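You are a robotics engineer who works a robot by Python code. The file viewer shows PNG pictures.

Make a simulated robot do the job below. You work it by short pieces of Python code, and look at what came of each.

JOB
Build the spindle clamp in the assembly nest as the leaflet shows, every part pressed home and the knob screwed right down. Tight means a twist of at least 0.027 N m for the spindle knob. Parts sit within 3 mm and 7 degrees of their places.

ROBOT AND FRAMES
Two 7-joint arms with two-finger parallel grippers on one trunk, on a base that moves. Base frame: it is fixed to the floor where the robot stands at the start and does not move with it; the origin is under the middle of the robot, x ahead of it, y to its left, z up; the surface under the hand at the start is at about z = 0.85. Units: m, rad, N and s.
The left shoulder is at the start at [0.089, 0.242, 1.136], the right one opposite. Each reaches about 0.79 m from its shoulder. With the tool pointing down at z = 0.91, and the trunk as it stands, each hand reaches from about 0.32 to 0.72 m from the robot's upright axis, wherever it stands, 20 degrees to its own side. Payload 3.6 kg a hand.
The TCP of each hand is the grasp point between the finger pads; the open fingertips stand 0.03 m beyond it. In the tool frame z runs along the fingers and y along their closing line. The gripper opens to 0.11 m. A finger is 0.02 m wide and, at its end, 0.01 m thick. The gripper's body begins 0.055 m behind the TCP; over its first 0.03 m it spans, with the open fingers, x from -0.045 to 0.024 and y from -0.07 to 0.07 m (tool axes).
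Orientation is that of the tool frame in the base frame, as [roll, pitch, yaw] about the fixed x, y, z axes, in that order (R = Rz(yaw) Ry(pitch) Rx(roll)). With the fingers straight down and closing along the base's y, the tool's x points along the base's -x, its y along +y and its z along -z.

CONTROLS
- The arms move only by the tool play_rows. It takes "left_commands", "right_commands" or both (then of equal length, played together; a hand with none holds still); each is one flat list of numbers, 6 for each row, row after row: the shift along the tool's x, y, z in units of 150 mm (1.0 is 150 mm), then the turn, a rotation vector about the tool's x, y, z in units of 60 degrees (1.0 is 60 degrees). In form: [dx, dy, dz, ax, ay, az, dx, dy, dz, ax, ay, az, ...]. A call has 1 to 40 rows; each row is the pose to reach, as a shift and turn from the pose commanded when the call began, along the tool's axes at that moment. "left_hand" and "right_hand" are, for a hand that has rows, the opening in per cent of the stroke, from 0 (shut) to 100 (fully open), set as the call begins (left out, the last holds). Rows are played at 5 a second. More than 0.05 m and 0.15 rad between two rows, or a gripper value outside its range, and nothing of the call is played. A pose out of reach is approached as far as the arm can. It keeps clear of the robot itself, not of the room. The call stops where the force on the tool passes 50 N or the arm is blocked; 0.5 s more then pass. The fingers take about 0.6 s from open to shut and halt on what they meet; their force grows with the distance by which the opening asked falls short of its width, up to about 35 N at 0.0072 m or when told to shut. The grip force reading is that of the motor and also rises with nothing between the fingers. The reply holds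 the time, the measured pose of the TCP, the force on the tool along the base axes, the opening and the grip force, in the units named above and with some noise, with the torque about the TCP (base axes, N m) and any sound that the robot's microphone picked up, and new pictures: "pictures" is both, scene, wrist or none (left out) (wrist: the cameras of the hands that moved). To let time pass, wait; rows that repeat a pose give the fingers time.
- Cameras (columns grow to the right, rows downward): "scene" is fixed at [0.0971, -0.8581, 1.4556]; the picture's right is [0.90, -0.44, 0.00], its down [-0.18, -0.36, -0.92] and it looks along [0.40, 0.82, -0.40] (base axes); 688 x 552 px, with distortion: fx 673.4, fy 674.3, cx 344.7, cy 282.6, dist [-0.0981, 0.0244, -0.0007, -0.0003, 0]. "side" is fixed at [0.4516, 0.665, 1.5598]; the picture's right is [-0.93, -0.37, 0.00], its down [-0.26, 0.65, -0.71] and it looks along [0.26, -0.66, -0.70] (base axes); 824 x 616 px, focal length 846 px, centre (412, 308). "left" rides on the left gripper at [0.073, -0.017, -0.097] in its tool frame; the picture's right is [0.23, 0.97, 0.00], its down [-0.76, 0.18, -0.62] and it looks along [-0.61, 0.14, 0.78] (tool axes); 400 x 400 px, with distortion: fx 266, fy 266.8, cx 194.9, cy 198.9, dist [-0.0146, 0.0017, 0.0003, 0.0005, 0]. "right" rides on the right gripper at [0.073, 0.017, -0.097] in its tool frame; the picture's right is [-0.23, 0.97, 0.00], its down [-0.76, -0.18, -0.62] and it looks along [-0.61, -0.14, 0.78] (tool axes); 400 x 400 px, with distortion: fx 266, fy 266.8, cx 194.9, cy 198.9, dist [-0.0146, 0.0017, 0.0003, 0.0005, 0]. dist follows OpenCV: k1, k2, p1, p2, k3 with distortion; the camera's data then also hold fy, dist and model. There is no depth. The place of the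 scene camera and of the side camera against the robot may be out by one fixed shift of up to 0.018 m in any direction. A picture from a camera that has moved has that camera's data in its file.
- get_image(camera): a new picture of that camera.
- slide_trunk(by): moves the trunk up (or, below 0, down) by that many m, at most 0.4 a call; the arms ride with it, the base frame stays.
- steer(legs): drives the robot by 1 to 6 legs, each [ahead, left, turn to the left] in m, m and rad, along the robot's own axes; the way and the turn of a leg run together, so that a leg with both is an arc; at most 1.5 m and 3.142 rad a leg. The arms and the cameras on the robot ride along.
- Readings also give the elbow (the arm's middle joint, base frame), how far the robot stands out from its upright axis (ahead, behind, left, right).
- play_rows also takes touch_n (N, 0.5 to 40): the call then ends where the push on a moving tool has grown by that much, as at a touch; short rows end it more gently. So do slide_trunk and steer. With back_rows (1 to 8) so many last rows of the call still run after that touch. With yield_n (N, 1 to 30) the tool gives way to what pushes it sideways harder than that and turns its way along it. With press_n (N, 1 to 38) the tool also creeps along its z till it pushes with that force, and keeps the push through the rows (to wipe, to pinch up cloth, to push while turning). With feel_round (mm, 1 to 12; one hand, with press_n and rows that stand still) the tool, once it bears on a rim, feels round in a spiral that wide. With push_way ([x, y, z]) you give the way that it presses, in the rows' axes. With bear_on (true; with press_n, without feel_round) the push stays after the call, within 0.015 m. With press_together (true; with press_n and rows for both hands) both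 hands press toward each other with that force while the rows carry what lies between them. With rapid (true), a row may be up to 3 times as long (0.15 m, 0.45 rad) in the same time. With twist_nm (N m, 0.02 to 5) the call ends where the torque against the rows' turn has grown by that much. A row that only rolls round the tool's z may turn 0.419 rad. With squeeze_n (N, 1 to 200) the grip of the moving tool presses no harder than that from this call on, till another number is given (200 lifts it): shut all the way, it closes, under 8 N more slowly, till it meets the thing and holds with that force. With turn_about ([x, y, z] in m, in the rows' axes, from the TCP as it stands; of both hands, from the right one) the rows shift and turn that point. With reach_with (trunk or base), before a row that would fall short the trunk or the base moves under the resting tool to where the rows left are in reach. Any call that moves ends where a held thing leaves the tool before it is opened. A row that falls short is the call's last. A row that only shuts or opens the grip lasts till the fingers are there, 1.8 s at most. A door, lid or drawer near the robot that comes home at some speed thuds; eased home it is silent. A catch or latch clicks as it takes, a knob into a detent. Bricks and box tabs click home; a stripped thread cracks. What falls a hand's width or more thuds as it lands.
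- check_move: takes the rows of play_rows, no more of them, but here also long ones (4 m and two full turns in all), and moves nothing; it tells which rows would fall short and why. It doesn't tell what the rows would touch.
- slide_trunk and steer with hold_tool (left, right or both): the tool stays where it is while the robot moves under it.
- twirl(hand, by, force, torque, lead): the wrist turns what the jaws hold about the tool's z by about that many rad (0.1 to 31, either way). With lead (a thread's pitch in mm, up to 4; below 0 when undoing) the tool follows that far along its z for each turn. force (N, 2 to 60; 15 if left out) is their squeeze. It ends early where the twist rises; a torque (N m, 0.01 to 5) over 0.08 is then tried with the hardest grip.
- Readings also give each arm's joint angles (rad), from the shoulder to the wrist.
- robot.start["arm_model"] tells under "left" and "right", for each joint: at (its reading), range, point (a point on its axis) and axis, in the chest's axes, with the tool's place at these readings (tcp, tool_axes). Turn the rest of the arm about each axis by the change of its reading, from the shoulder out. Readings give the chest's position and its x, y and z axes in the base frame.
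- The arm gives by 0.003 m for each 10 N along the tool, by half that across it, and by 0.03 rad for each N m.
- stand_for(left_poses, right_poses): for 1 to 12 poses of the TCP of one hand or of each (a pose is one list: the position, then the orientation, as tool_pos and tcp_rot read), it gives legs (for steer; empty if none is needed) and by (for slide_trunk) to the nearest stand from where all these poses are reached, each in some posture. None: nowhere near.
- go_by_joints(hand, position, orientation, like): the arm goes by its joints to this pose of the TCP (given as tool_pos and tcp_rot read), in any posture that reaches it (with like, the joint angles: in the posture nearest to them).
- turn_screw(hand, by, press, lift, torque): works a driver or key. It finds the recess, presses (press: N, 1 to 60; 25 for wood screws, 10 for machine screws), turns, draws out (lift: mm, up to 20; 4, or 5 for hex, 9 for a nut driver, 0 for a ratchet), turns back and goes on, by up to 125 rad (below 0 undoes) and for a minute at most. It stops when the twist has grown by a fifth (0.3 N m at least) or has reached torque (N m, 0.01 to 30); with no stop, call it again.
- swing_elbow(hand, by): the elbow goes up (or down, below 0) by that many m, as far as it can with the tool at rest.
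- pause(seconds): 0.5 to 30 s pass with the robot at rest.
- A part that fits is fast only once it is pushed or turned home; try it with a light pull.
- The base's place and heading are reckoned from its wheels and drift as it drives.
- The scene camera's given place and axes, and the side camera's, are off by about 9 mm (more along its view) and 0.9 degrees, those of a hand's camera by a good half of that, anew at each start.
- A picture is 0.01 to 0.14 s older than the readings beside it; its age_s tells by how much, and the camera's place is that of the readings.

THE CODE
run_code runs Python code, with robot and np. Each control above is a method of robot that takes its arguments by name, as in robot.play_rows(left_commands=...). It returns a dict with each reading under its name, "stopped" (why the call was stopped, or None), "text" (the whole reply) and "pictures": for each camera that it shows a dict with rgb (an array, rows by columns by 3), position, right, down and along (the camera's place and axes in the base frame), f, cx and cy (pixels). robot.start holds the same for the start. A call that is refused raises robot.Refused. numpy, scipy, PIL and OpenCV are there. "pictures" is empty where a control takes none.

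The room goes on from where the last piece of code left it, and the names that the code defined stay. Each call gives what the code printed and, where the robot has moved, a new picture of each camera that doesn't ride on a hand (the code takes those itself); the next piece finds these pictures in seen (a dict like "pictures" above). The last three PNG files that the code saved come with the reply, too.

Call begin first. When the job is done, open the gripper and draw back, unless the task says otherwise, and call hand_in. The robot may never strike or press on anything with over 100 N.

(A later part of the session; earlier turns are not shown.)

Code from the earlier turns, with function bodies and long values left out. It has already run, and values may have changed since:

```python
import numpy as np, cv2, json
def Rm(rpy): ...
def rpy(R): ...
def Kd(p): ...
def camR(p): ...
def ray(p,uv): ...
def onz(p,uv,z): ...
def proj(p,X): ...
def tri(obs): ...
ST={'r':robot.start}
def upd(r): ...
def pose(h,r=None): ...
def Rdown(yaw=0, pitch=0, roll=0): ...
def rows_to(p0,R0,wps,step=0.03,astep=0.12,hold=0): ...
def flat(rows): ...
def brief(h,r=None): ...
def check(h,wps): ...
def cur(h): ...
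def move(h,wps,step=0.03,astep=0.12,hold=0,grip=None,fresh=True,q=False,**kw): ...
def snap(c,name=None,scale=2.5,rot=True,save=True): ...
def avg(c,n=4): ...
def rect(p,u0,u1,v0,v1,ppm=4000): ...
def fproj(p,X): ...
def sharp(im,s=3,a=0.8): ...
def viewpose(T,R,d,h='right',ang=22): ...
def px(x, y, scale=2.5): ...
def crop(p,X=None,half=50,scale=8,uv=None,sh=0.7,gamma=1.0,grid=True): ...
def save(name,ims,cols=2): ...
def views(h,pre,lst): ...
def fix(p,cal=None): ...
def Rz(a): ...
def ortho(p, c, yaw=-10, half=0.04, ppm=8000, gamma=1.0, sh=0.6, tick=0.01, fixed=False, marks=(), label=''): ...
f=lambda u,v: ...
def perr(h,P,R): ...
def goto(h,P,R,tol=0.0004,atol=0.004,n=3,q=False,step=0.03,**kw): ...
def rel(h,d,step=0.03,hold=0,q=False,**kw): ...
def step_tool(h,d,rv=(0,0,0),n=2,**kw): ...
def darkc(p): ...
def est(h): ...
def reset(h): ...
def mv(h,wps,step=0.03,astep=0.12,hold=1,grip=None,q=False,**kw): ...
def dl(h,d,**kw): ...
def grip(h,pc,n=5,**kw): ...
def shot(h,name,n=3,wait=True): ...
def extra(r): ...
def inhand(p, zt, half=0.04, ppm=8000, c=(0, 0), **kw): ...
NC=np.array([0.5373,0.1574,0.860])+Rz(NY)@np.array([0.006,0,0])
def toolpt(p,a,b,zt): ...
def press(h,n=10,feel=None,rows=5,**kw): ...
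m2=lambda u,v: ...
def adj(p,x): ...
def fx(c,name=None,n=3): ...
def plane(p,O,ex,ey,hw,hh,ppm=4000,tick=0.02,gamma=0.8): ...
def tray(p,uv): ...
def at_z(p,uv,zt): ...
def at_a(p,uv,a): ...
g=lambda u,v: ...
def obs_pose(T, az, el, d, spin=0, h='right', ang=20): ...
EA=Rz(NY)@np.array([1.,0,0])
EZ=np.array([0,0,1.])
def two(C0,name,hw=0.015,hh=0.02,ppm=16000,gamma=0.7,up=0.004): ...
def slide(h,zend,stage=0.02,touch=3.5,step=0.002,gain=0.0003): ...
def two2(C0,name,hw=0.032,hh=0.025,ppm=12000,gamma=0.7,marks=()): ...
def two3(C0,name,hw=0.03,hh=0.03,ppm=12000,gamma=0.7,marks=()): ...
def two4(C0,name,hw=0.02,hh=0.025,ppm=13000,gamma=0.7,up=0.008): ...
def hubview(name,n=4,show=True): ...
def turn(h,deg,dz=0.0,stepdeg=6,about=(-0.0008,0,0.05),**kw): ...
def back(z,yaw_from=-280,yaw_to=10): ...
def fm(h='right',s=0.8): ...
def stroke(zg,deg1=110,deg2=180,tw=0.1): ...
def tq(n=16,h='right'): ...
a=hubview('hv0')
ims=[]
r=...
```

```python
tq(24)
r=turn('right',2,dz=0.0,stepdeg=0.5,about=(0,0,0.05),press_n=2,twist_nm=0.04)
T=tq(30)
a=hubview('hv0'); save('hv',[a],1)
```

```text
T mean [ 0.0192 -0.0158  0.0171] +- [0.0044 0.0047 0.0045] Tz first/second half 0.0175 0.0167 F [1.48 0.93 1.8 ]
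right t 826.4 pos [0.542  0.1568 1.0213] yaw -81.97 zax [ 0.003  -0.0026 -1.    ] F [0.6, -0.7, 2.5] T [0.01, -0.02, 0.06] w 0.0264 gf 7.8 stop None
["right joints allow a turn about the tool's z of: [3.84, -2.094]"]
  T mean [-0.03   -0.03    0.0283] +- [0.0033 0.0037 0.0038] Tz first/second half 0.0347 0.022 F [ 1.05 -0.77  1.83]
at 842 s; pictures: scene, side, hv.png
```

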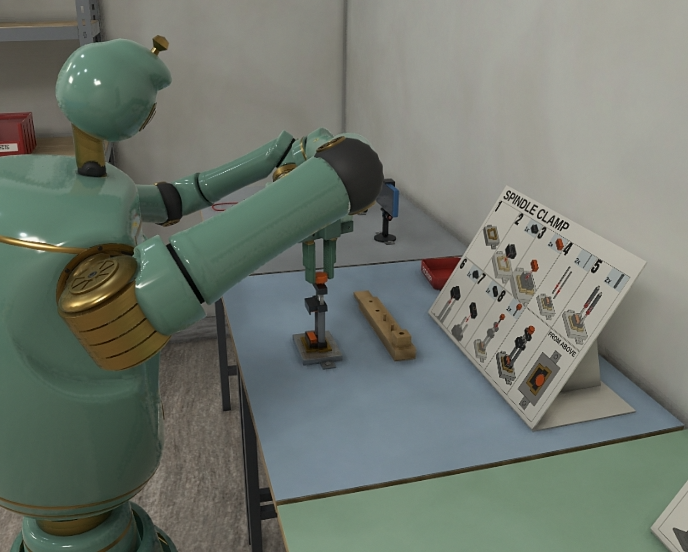

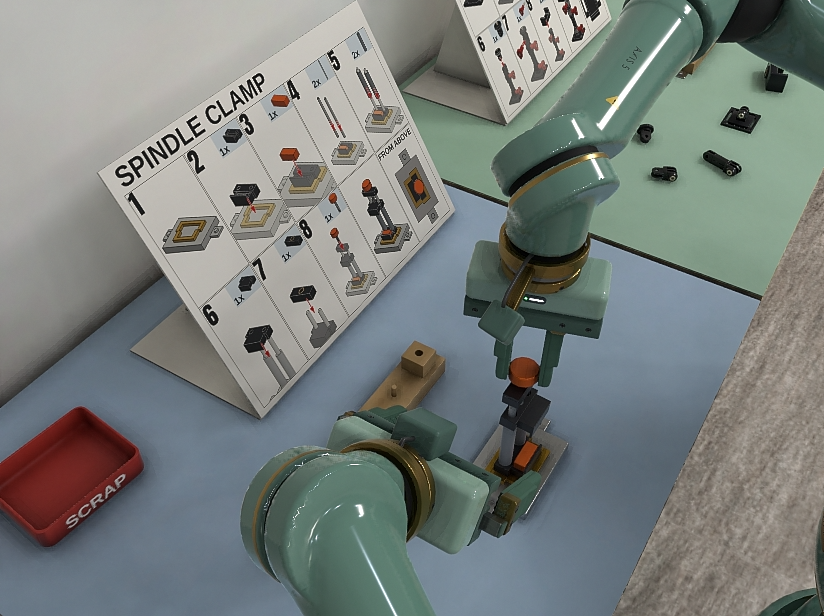

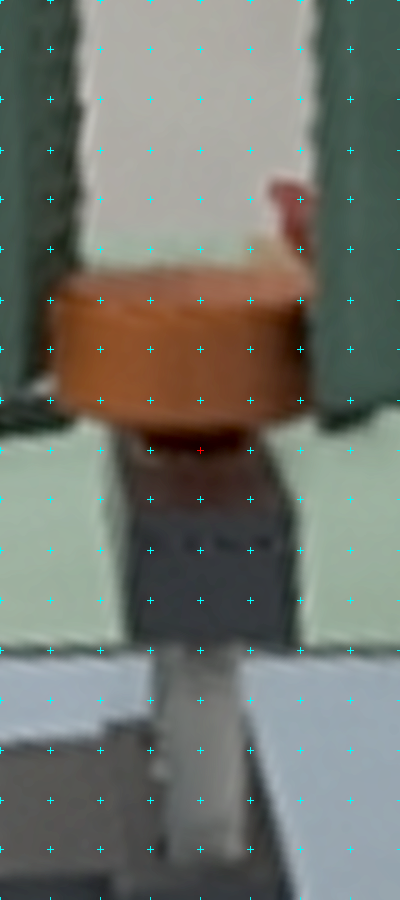

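```python
for k in range(3):
    r=turn('right',2.5,dz=0.0,stepdeg=0.5,about=(0,0,0.05),press_n=2,twist_nm=0.05)
    T=tq(20)
    if T[2]>0.04 or r['stopped'] or 'heard' in r['text']: break
a=hubview('hv0'); save('hv',[a],1)
```

```text
right t 843.9 pos [0.5419 0.1567 1.0213] yaw -84.26 zax [ 0.0079 -0.0022 -1.    ] F [1.1, 0.5, 1.4] T [0.04, -0.01, 0.07] w 0.0264 gf 7.2 stop None
["right joints allow a turn about the tool's z of: [3.84, -2.094]"]
  T mean [0.0365 0.0105 0.0435] +- [0.0054 0.0043 0.0058] Tz first/second half 0.046 0.041 F [0.52 1.48 1.77]
at 855 s; pictures: scene, side, hv.png
```

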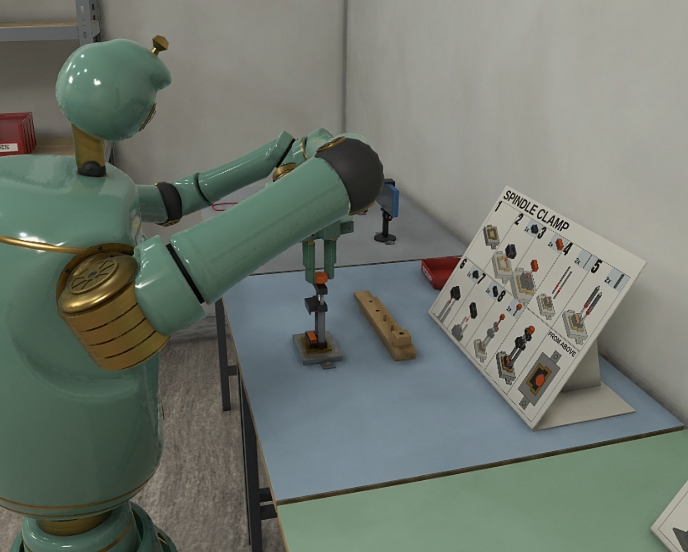

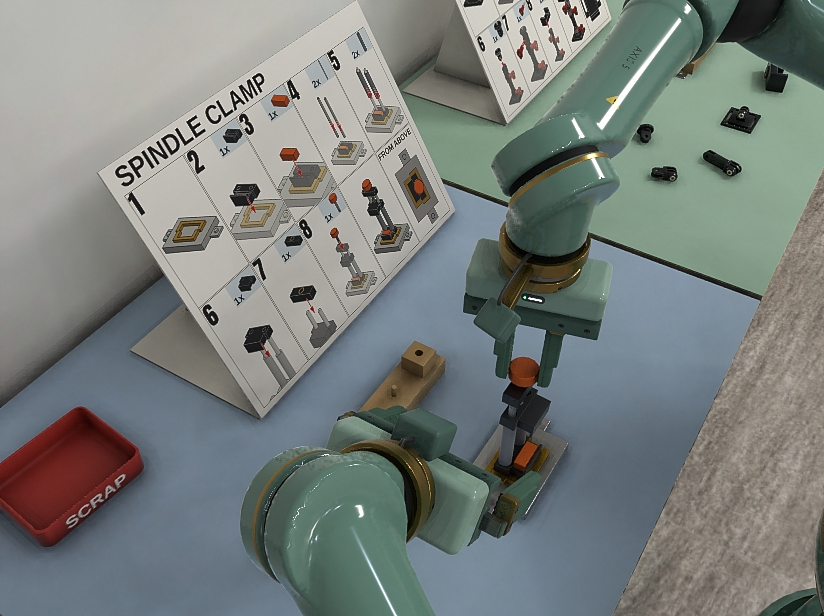

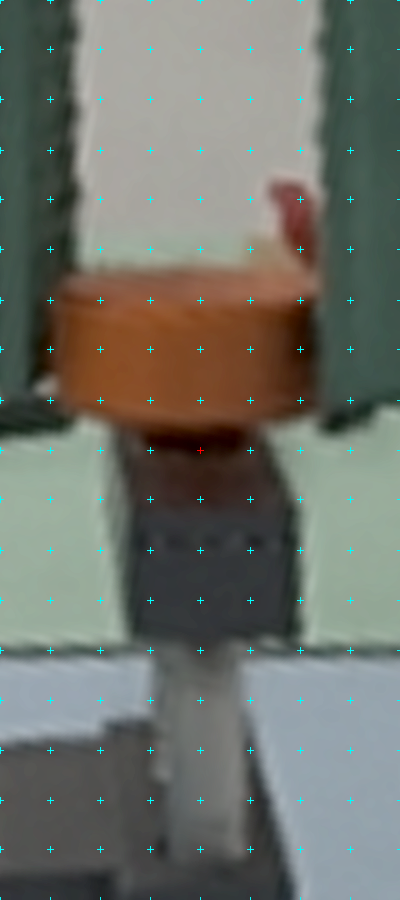

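```python
T1=tq(24)
grip('right',50,n=6); extra(ST['r']); reset('right')
T0=tq(24)
print('twist',T1[2]-T0[2])
r=dl('right',(0,0,0.07),step=0.015); extra(r)
a=hubview('hv0'); save('hv',[a],1)
```

```text
T mean [0.0433 0.005  0.0333] +- [0.0041 0.0039 0.0042] Tz first/second half 0.0342 0.0325 F [0.42 1.43 1.66]
right t 868.4 pos [0.5424 0.1563 1.0201] yaw -84.37 zax [ 0.004  -0.0036 -1.    ] F [-0.5, 0.9, 0.3] T [0.0, 0.01, -0.02] w 0.0546 gf 0.0 stop None
["right joints allow a turn about the tool's z of: [3.84, -2.094]"]
  T mean [ 0.0021 -0.0054  0.0012] +- [0.0041 0.004  0.0038] Tz first/second half 0.0025 -0.0 F [-0.02  0.    0.06]
twist 0.03208333333333333
right t 882.3 pos [0.5431 0.1572 1.089 ] yaw -84.37 zax [ 0.004  -0.0036 -1.    ] F [0.6, 0.0, 0.3] T [0.01, 0.01, 0.0] w 0.0546 gf 0.0 stop None
["right joints allow a turn about the tool's z of: [3.84, -2.094]"]
at 883 s; pictures: scene, side, hv.png
```

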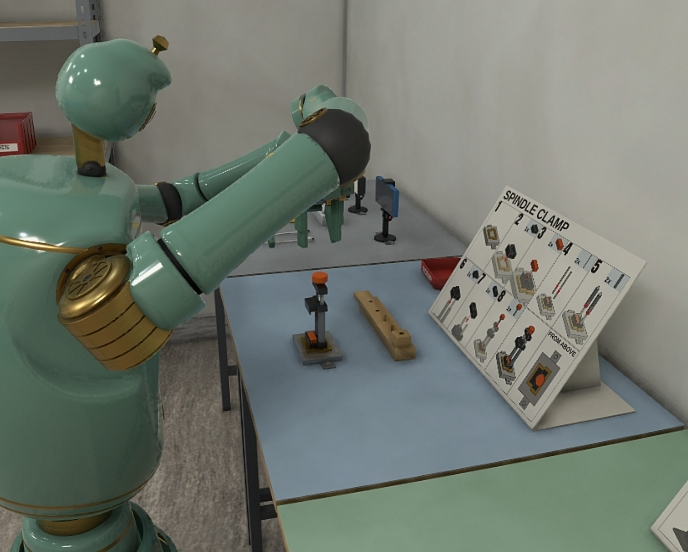

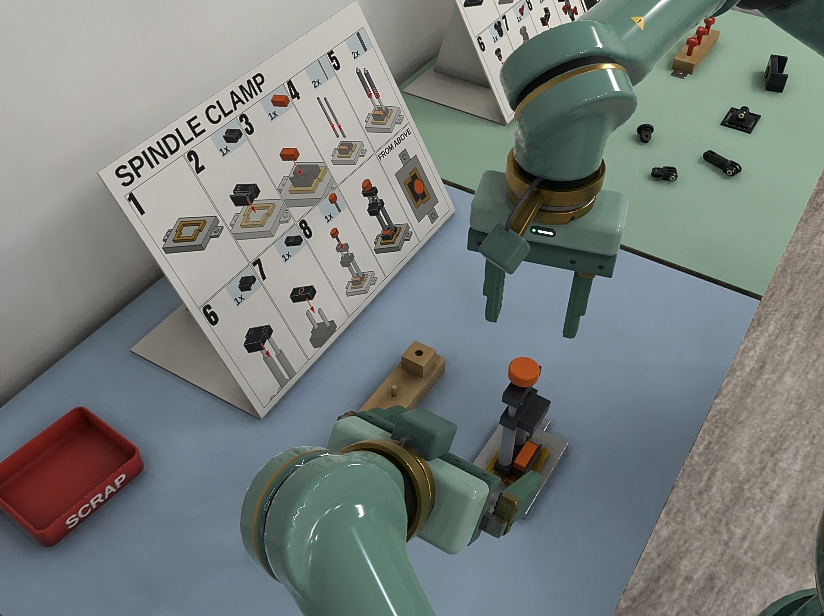

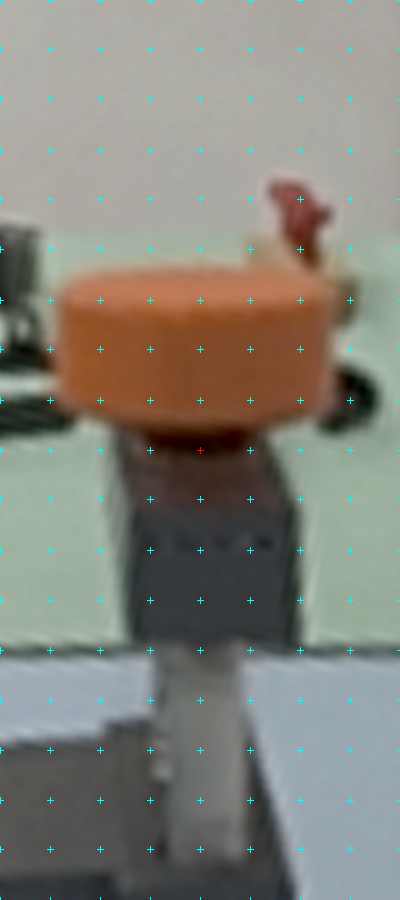

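```python
pl=shot('left','fl',n=4)
C=np.array([NC[0],NC[1],0.93])
im1=sharp(plane(pl,C,EA,-EZ,0.06,0.09,5000,tick=0.01,gamma=0.7),5,0.4)
pr=shot('right','fr',n=4)
from PIL import Image
im2=np.array(Image.fromarray(pr['rgb'].astype(np.uint8)).resize((900,900),Image.LANCZOS))
save('fin',[im1,im2],2)
sd=robot.get_image(camera='side')['pictures']['side']['rgb']
a=np.array(Image.fromarray(sd[340:540,450:600]).resize((675,900),Image.LANCZOS))
b=np.array(Image.fromarray(sd[165:265,345:420]).resize((675,900),Image.LANCZOS))
save('fin2',[a,b],2)
```

```text
at 884 s; pictures: scene, side, fin.png, fin2.png
```

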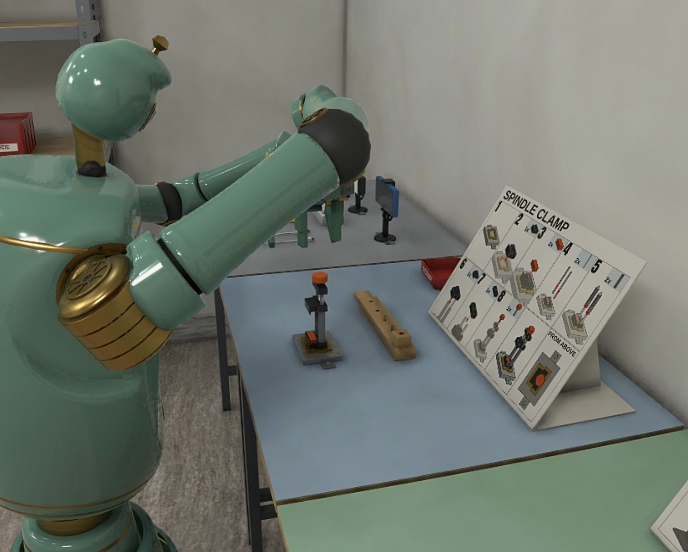

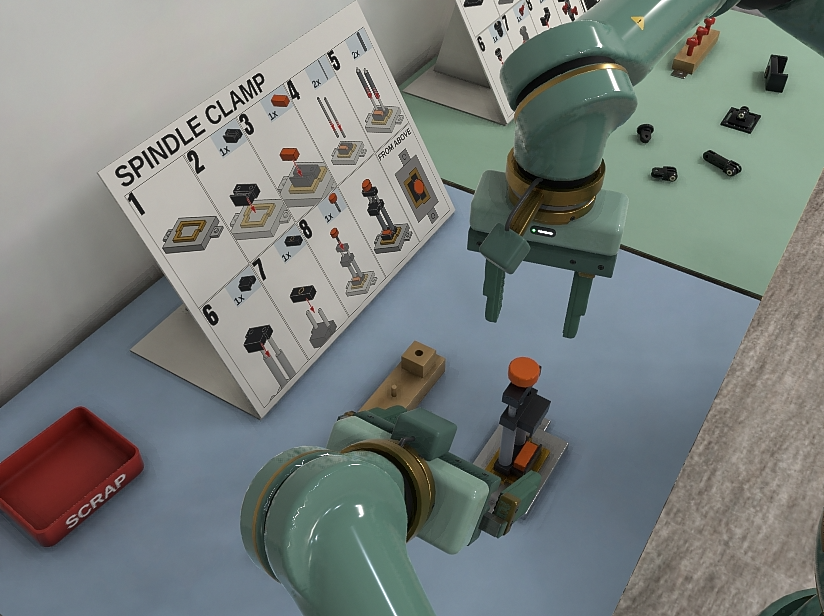

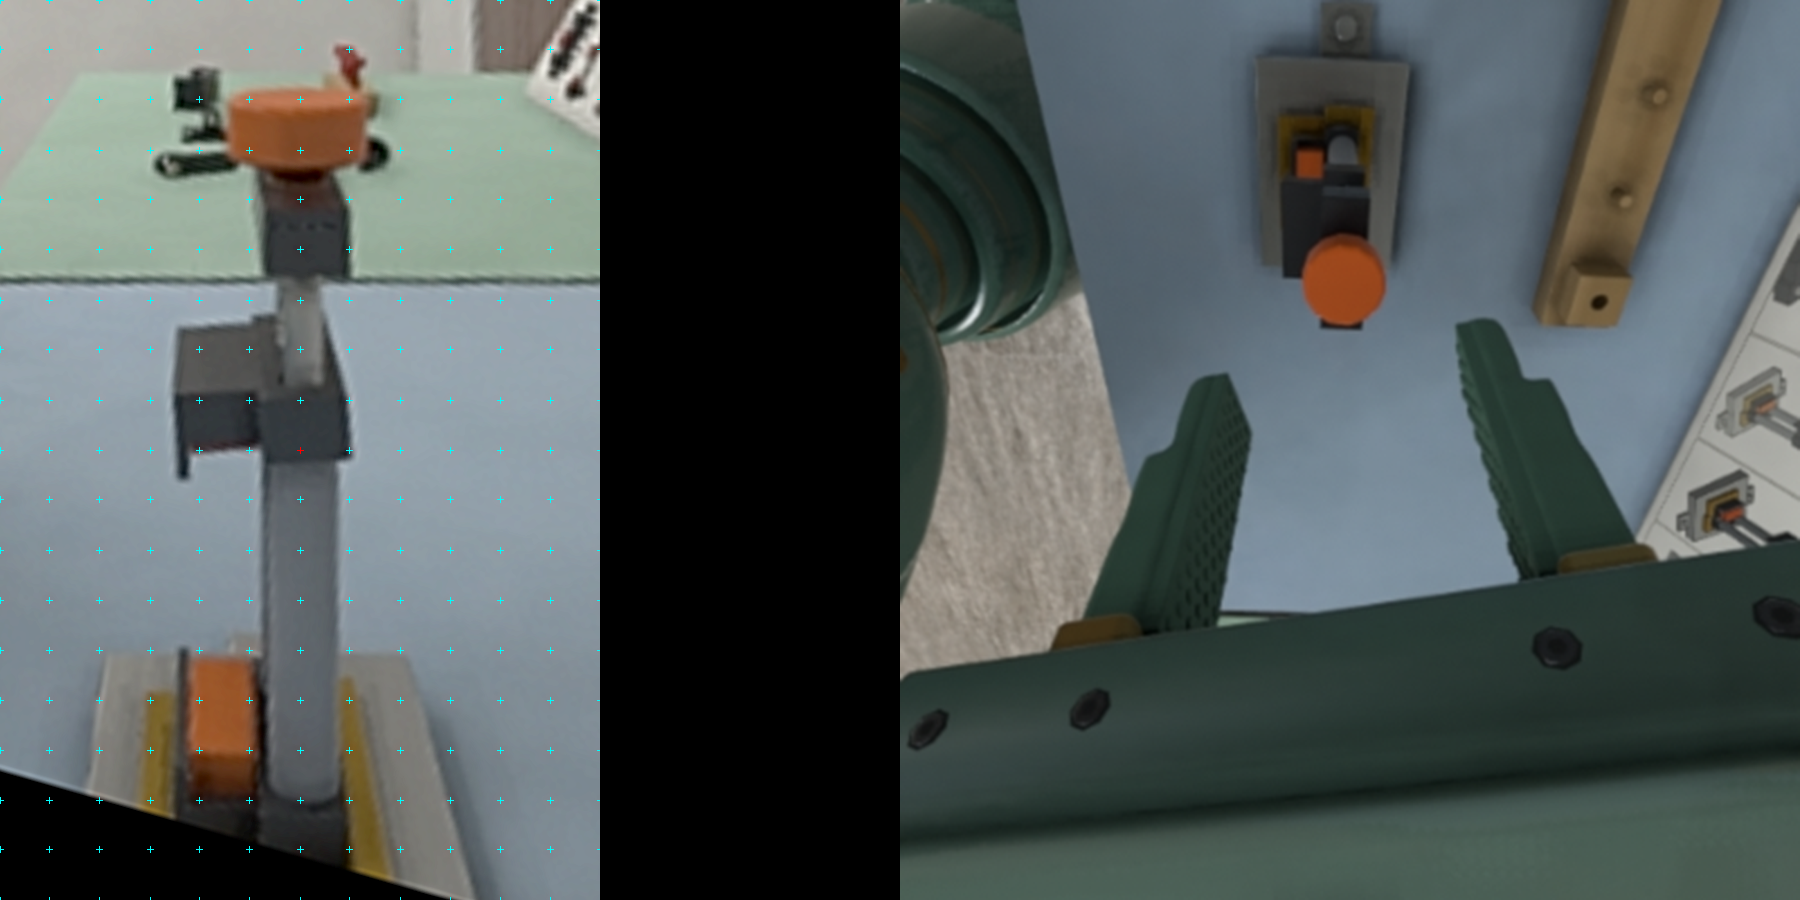

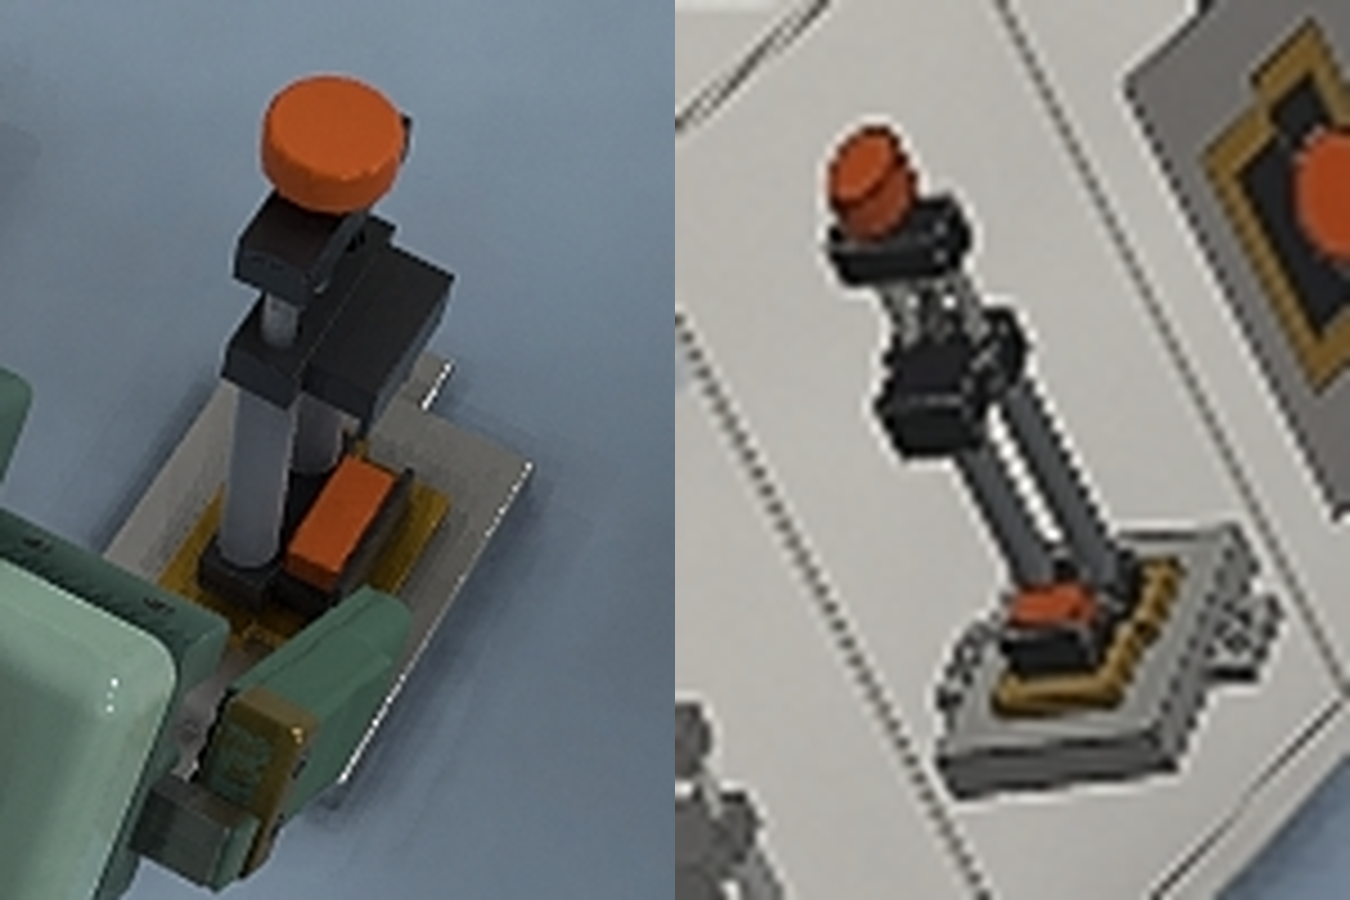

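```python
pR,RR=est('right'); pL,RL=est('left')
wR=[(pR+np.array([0,0,0.03]),RR),(np.array([0.48,-0.04,1.13]),Rdown(-45))]
wL=[(pL+np.array([0,0.02,0.05]),RL),(np.array([0.53,0.38,1.12]),RL)]
print(check('right',wR)); print(check('left',wL))
```

```text
every row is in reach
left hand would fall short: row 2 (row 2: joint 5 at its end (1 is at the shoulder); short by 0.05 m and 0.0 rad; another posture of the arm reaches the last pose; with reach_with the robot looks for a place from which the rows are in reach)
at 884 s; pictures: scene, side
```

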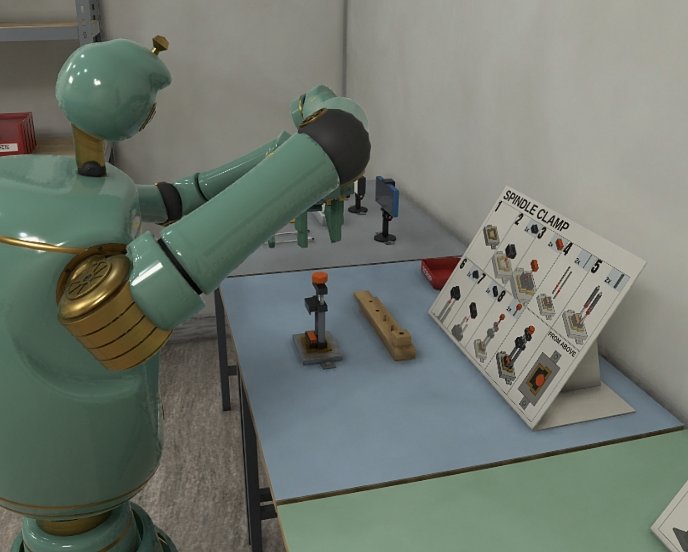

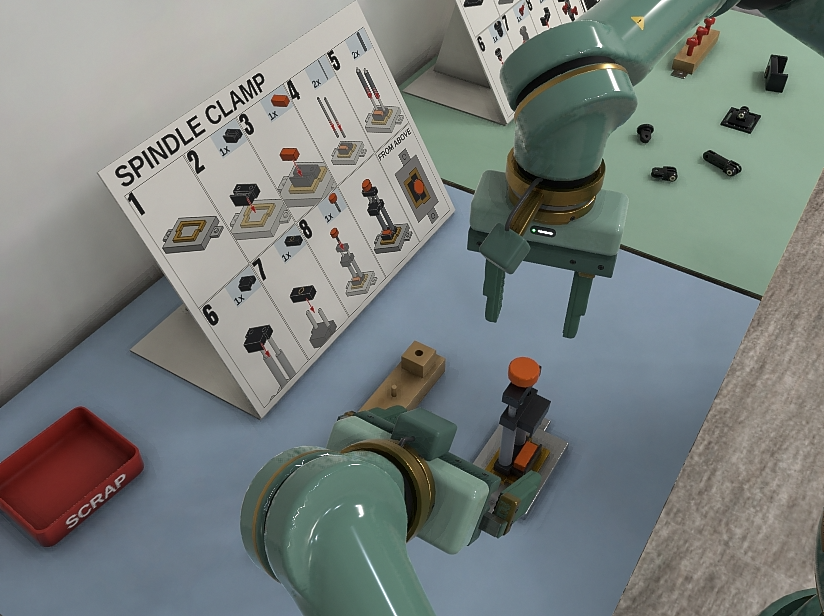

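```python
r=mv('right',wR,step=0.02,astep=0.08,grip=100,squeeze_n=200); extra(r)
opts=[[(pL+np.array([0,0.03,0.02]),RL),(np.array([0.54,0.42,1.09]),Rdown(-70,30)),(np.array([0.52,0.45,1.10]),Rdown(-40,10))],
      [(pL+np.array([0,0.03,0.02]),RL),(np.array([0.56,0.42,1.09]),Rdown(-70,45))],
      [(pL+np.array([0,0.03,0.02]),RL),(np.array([0.56,0.42,1.09]),Rdown(-100,20))]]
for o in opts: print(check('left',o))
```

```text
right t 886.9 pos [ 0.48   -0.0404  1.1296] yaw -45.30 zax [ 0.0025  0.0011 -1.    ] F [-0.2, -0.5, 0.1] T [-0.01, 0.02, 0.0] w 0.1102 gf 0.1 stop None
["right joints allow a turn about the tool's z of: [4.712, -1.222]"]
every row is in reach
every row is in reach
every row is in reach
at 887 s; pictures: scene, side
```

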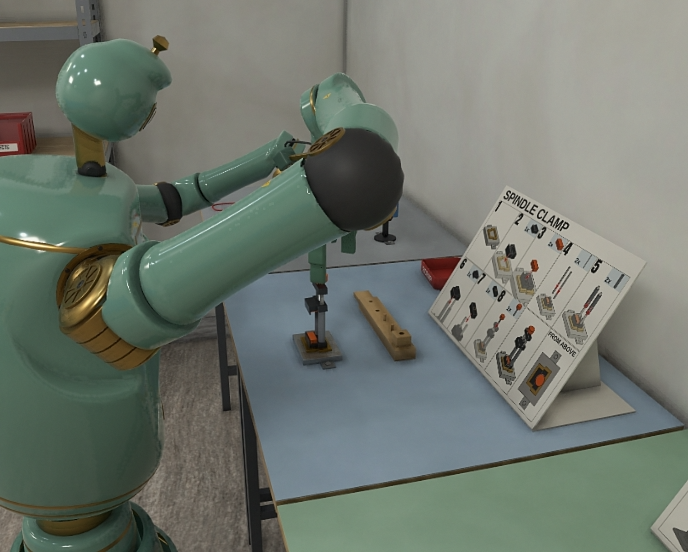

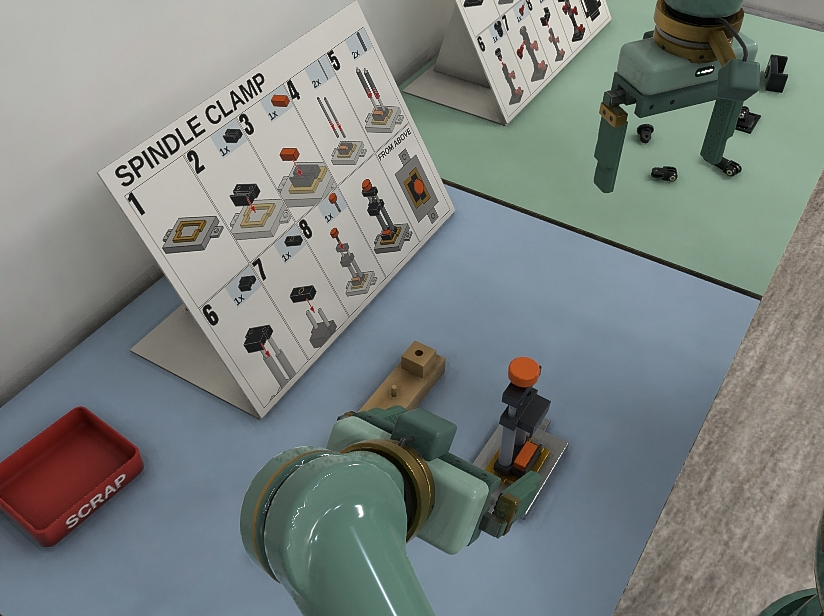

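```python
r=mv('left',opts[1],step=0.02,astep=0.08); extra(r)
r=upd(robot.pause(seconds=3)); extra(r)
print(r['left_mean force'],r['right_mean force'])
sd=robot.get_image(camera='side')['pictures']['side']['rgb']
sc=robot.get_image(camera='scene')['pictures']['scene']['rgb']
a=np.array(Image.fromarray(sd[340:540,450:600]).resize((675,900),Image.LANCZOS))
b=np.array(Image.fromarray(sc[255:385,270:368]).resize((675,900),Image.LANCZOS))
save('fin2',[a,b],2)
```

```text
left t 889.3 pos [0.5591 0.4188 1.09  ] yaw -70.20 zax [ 0.2405 -0.6669 -0.7053] F [-0.2, 0.2, -1.2] T [0.0, 0.02, -0.03] w 0.11 gf 0.1 stop None
["left joints allow a turn about the tool's z of: [3.665, -3.316]"]
[]
[0.06, 0.09, 0.06] [0.17, 0.05, -0.05]
at 892 s; pictures: scene, side, fin2.png
```

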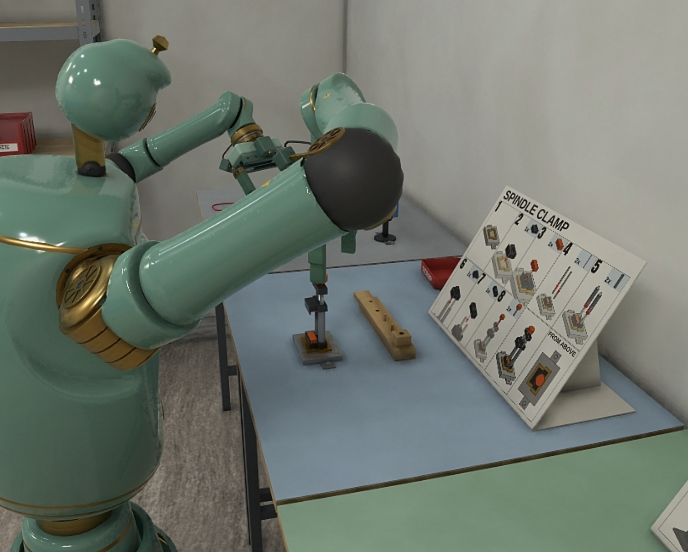

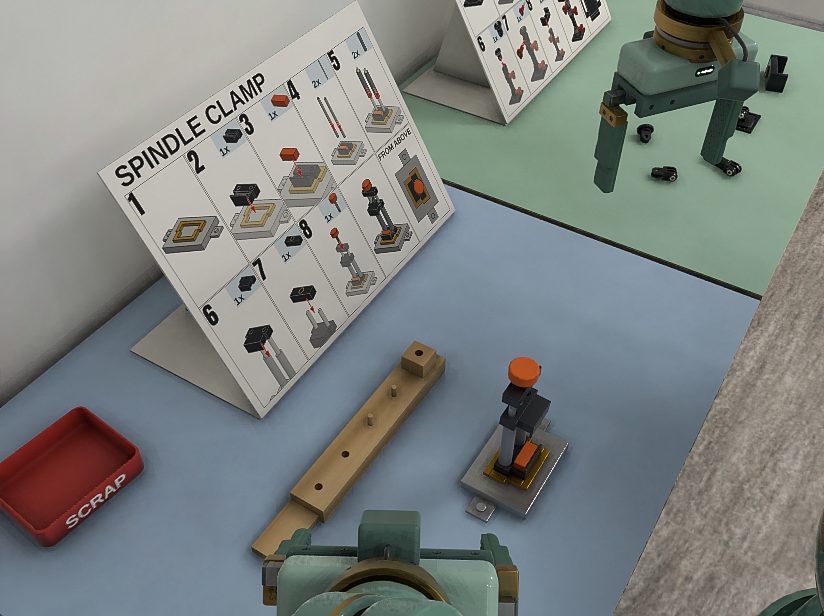

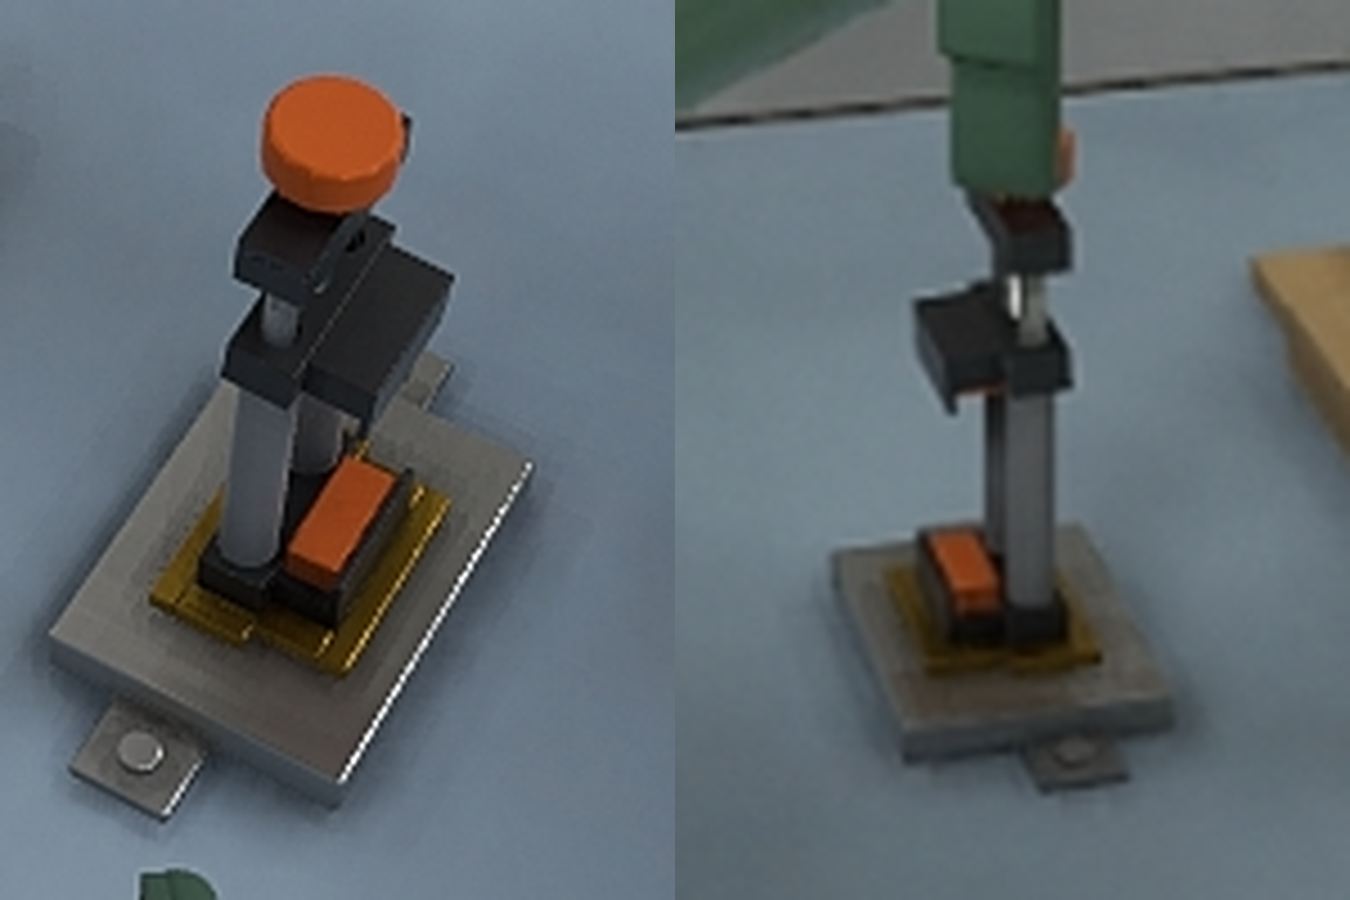

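Request:
hand_in()

```text
Handed in.
```

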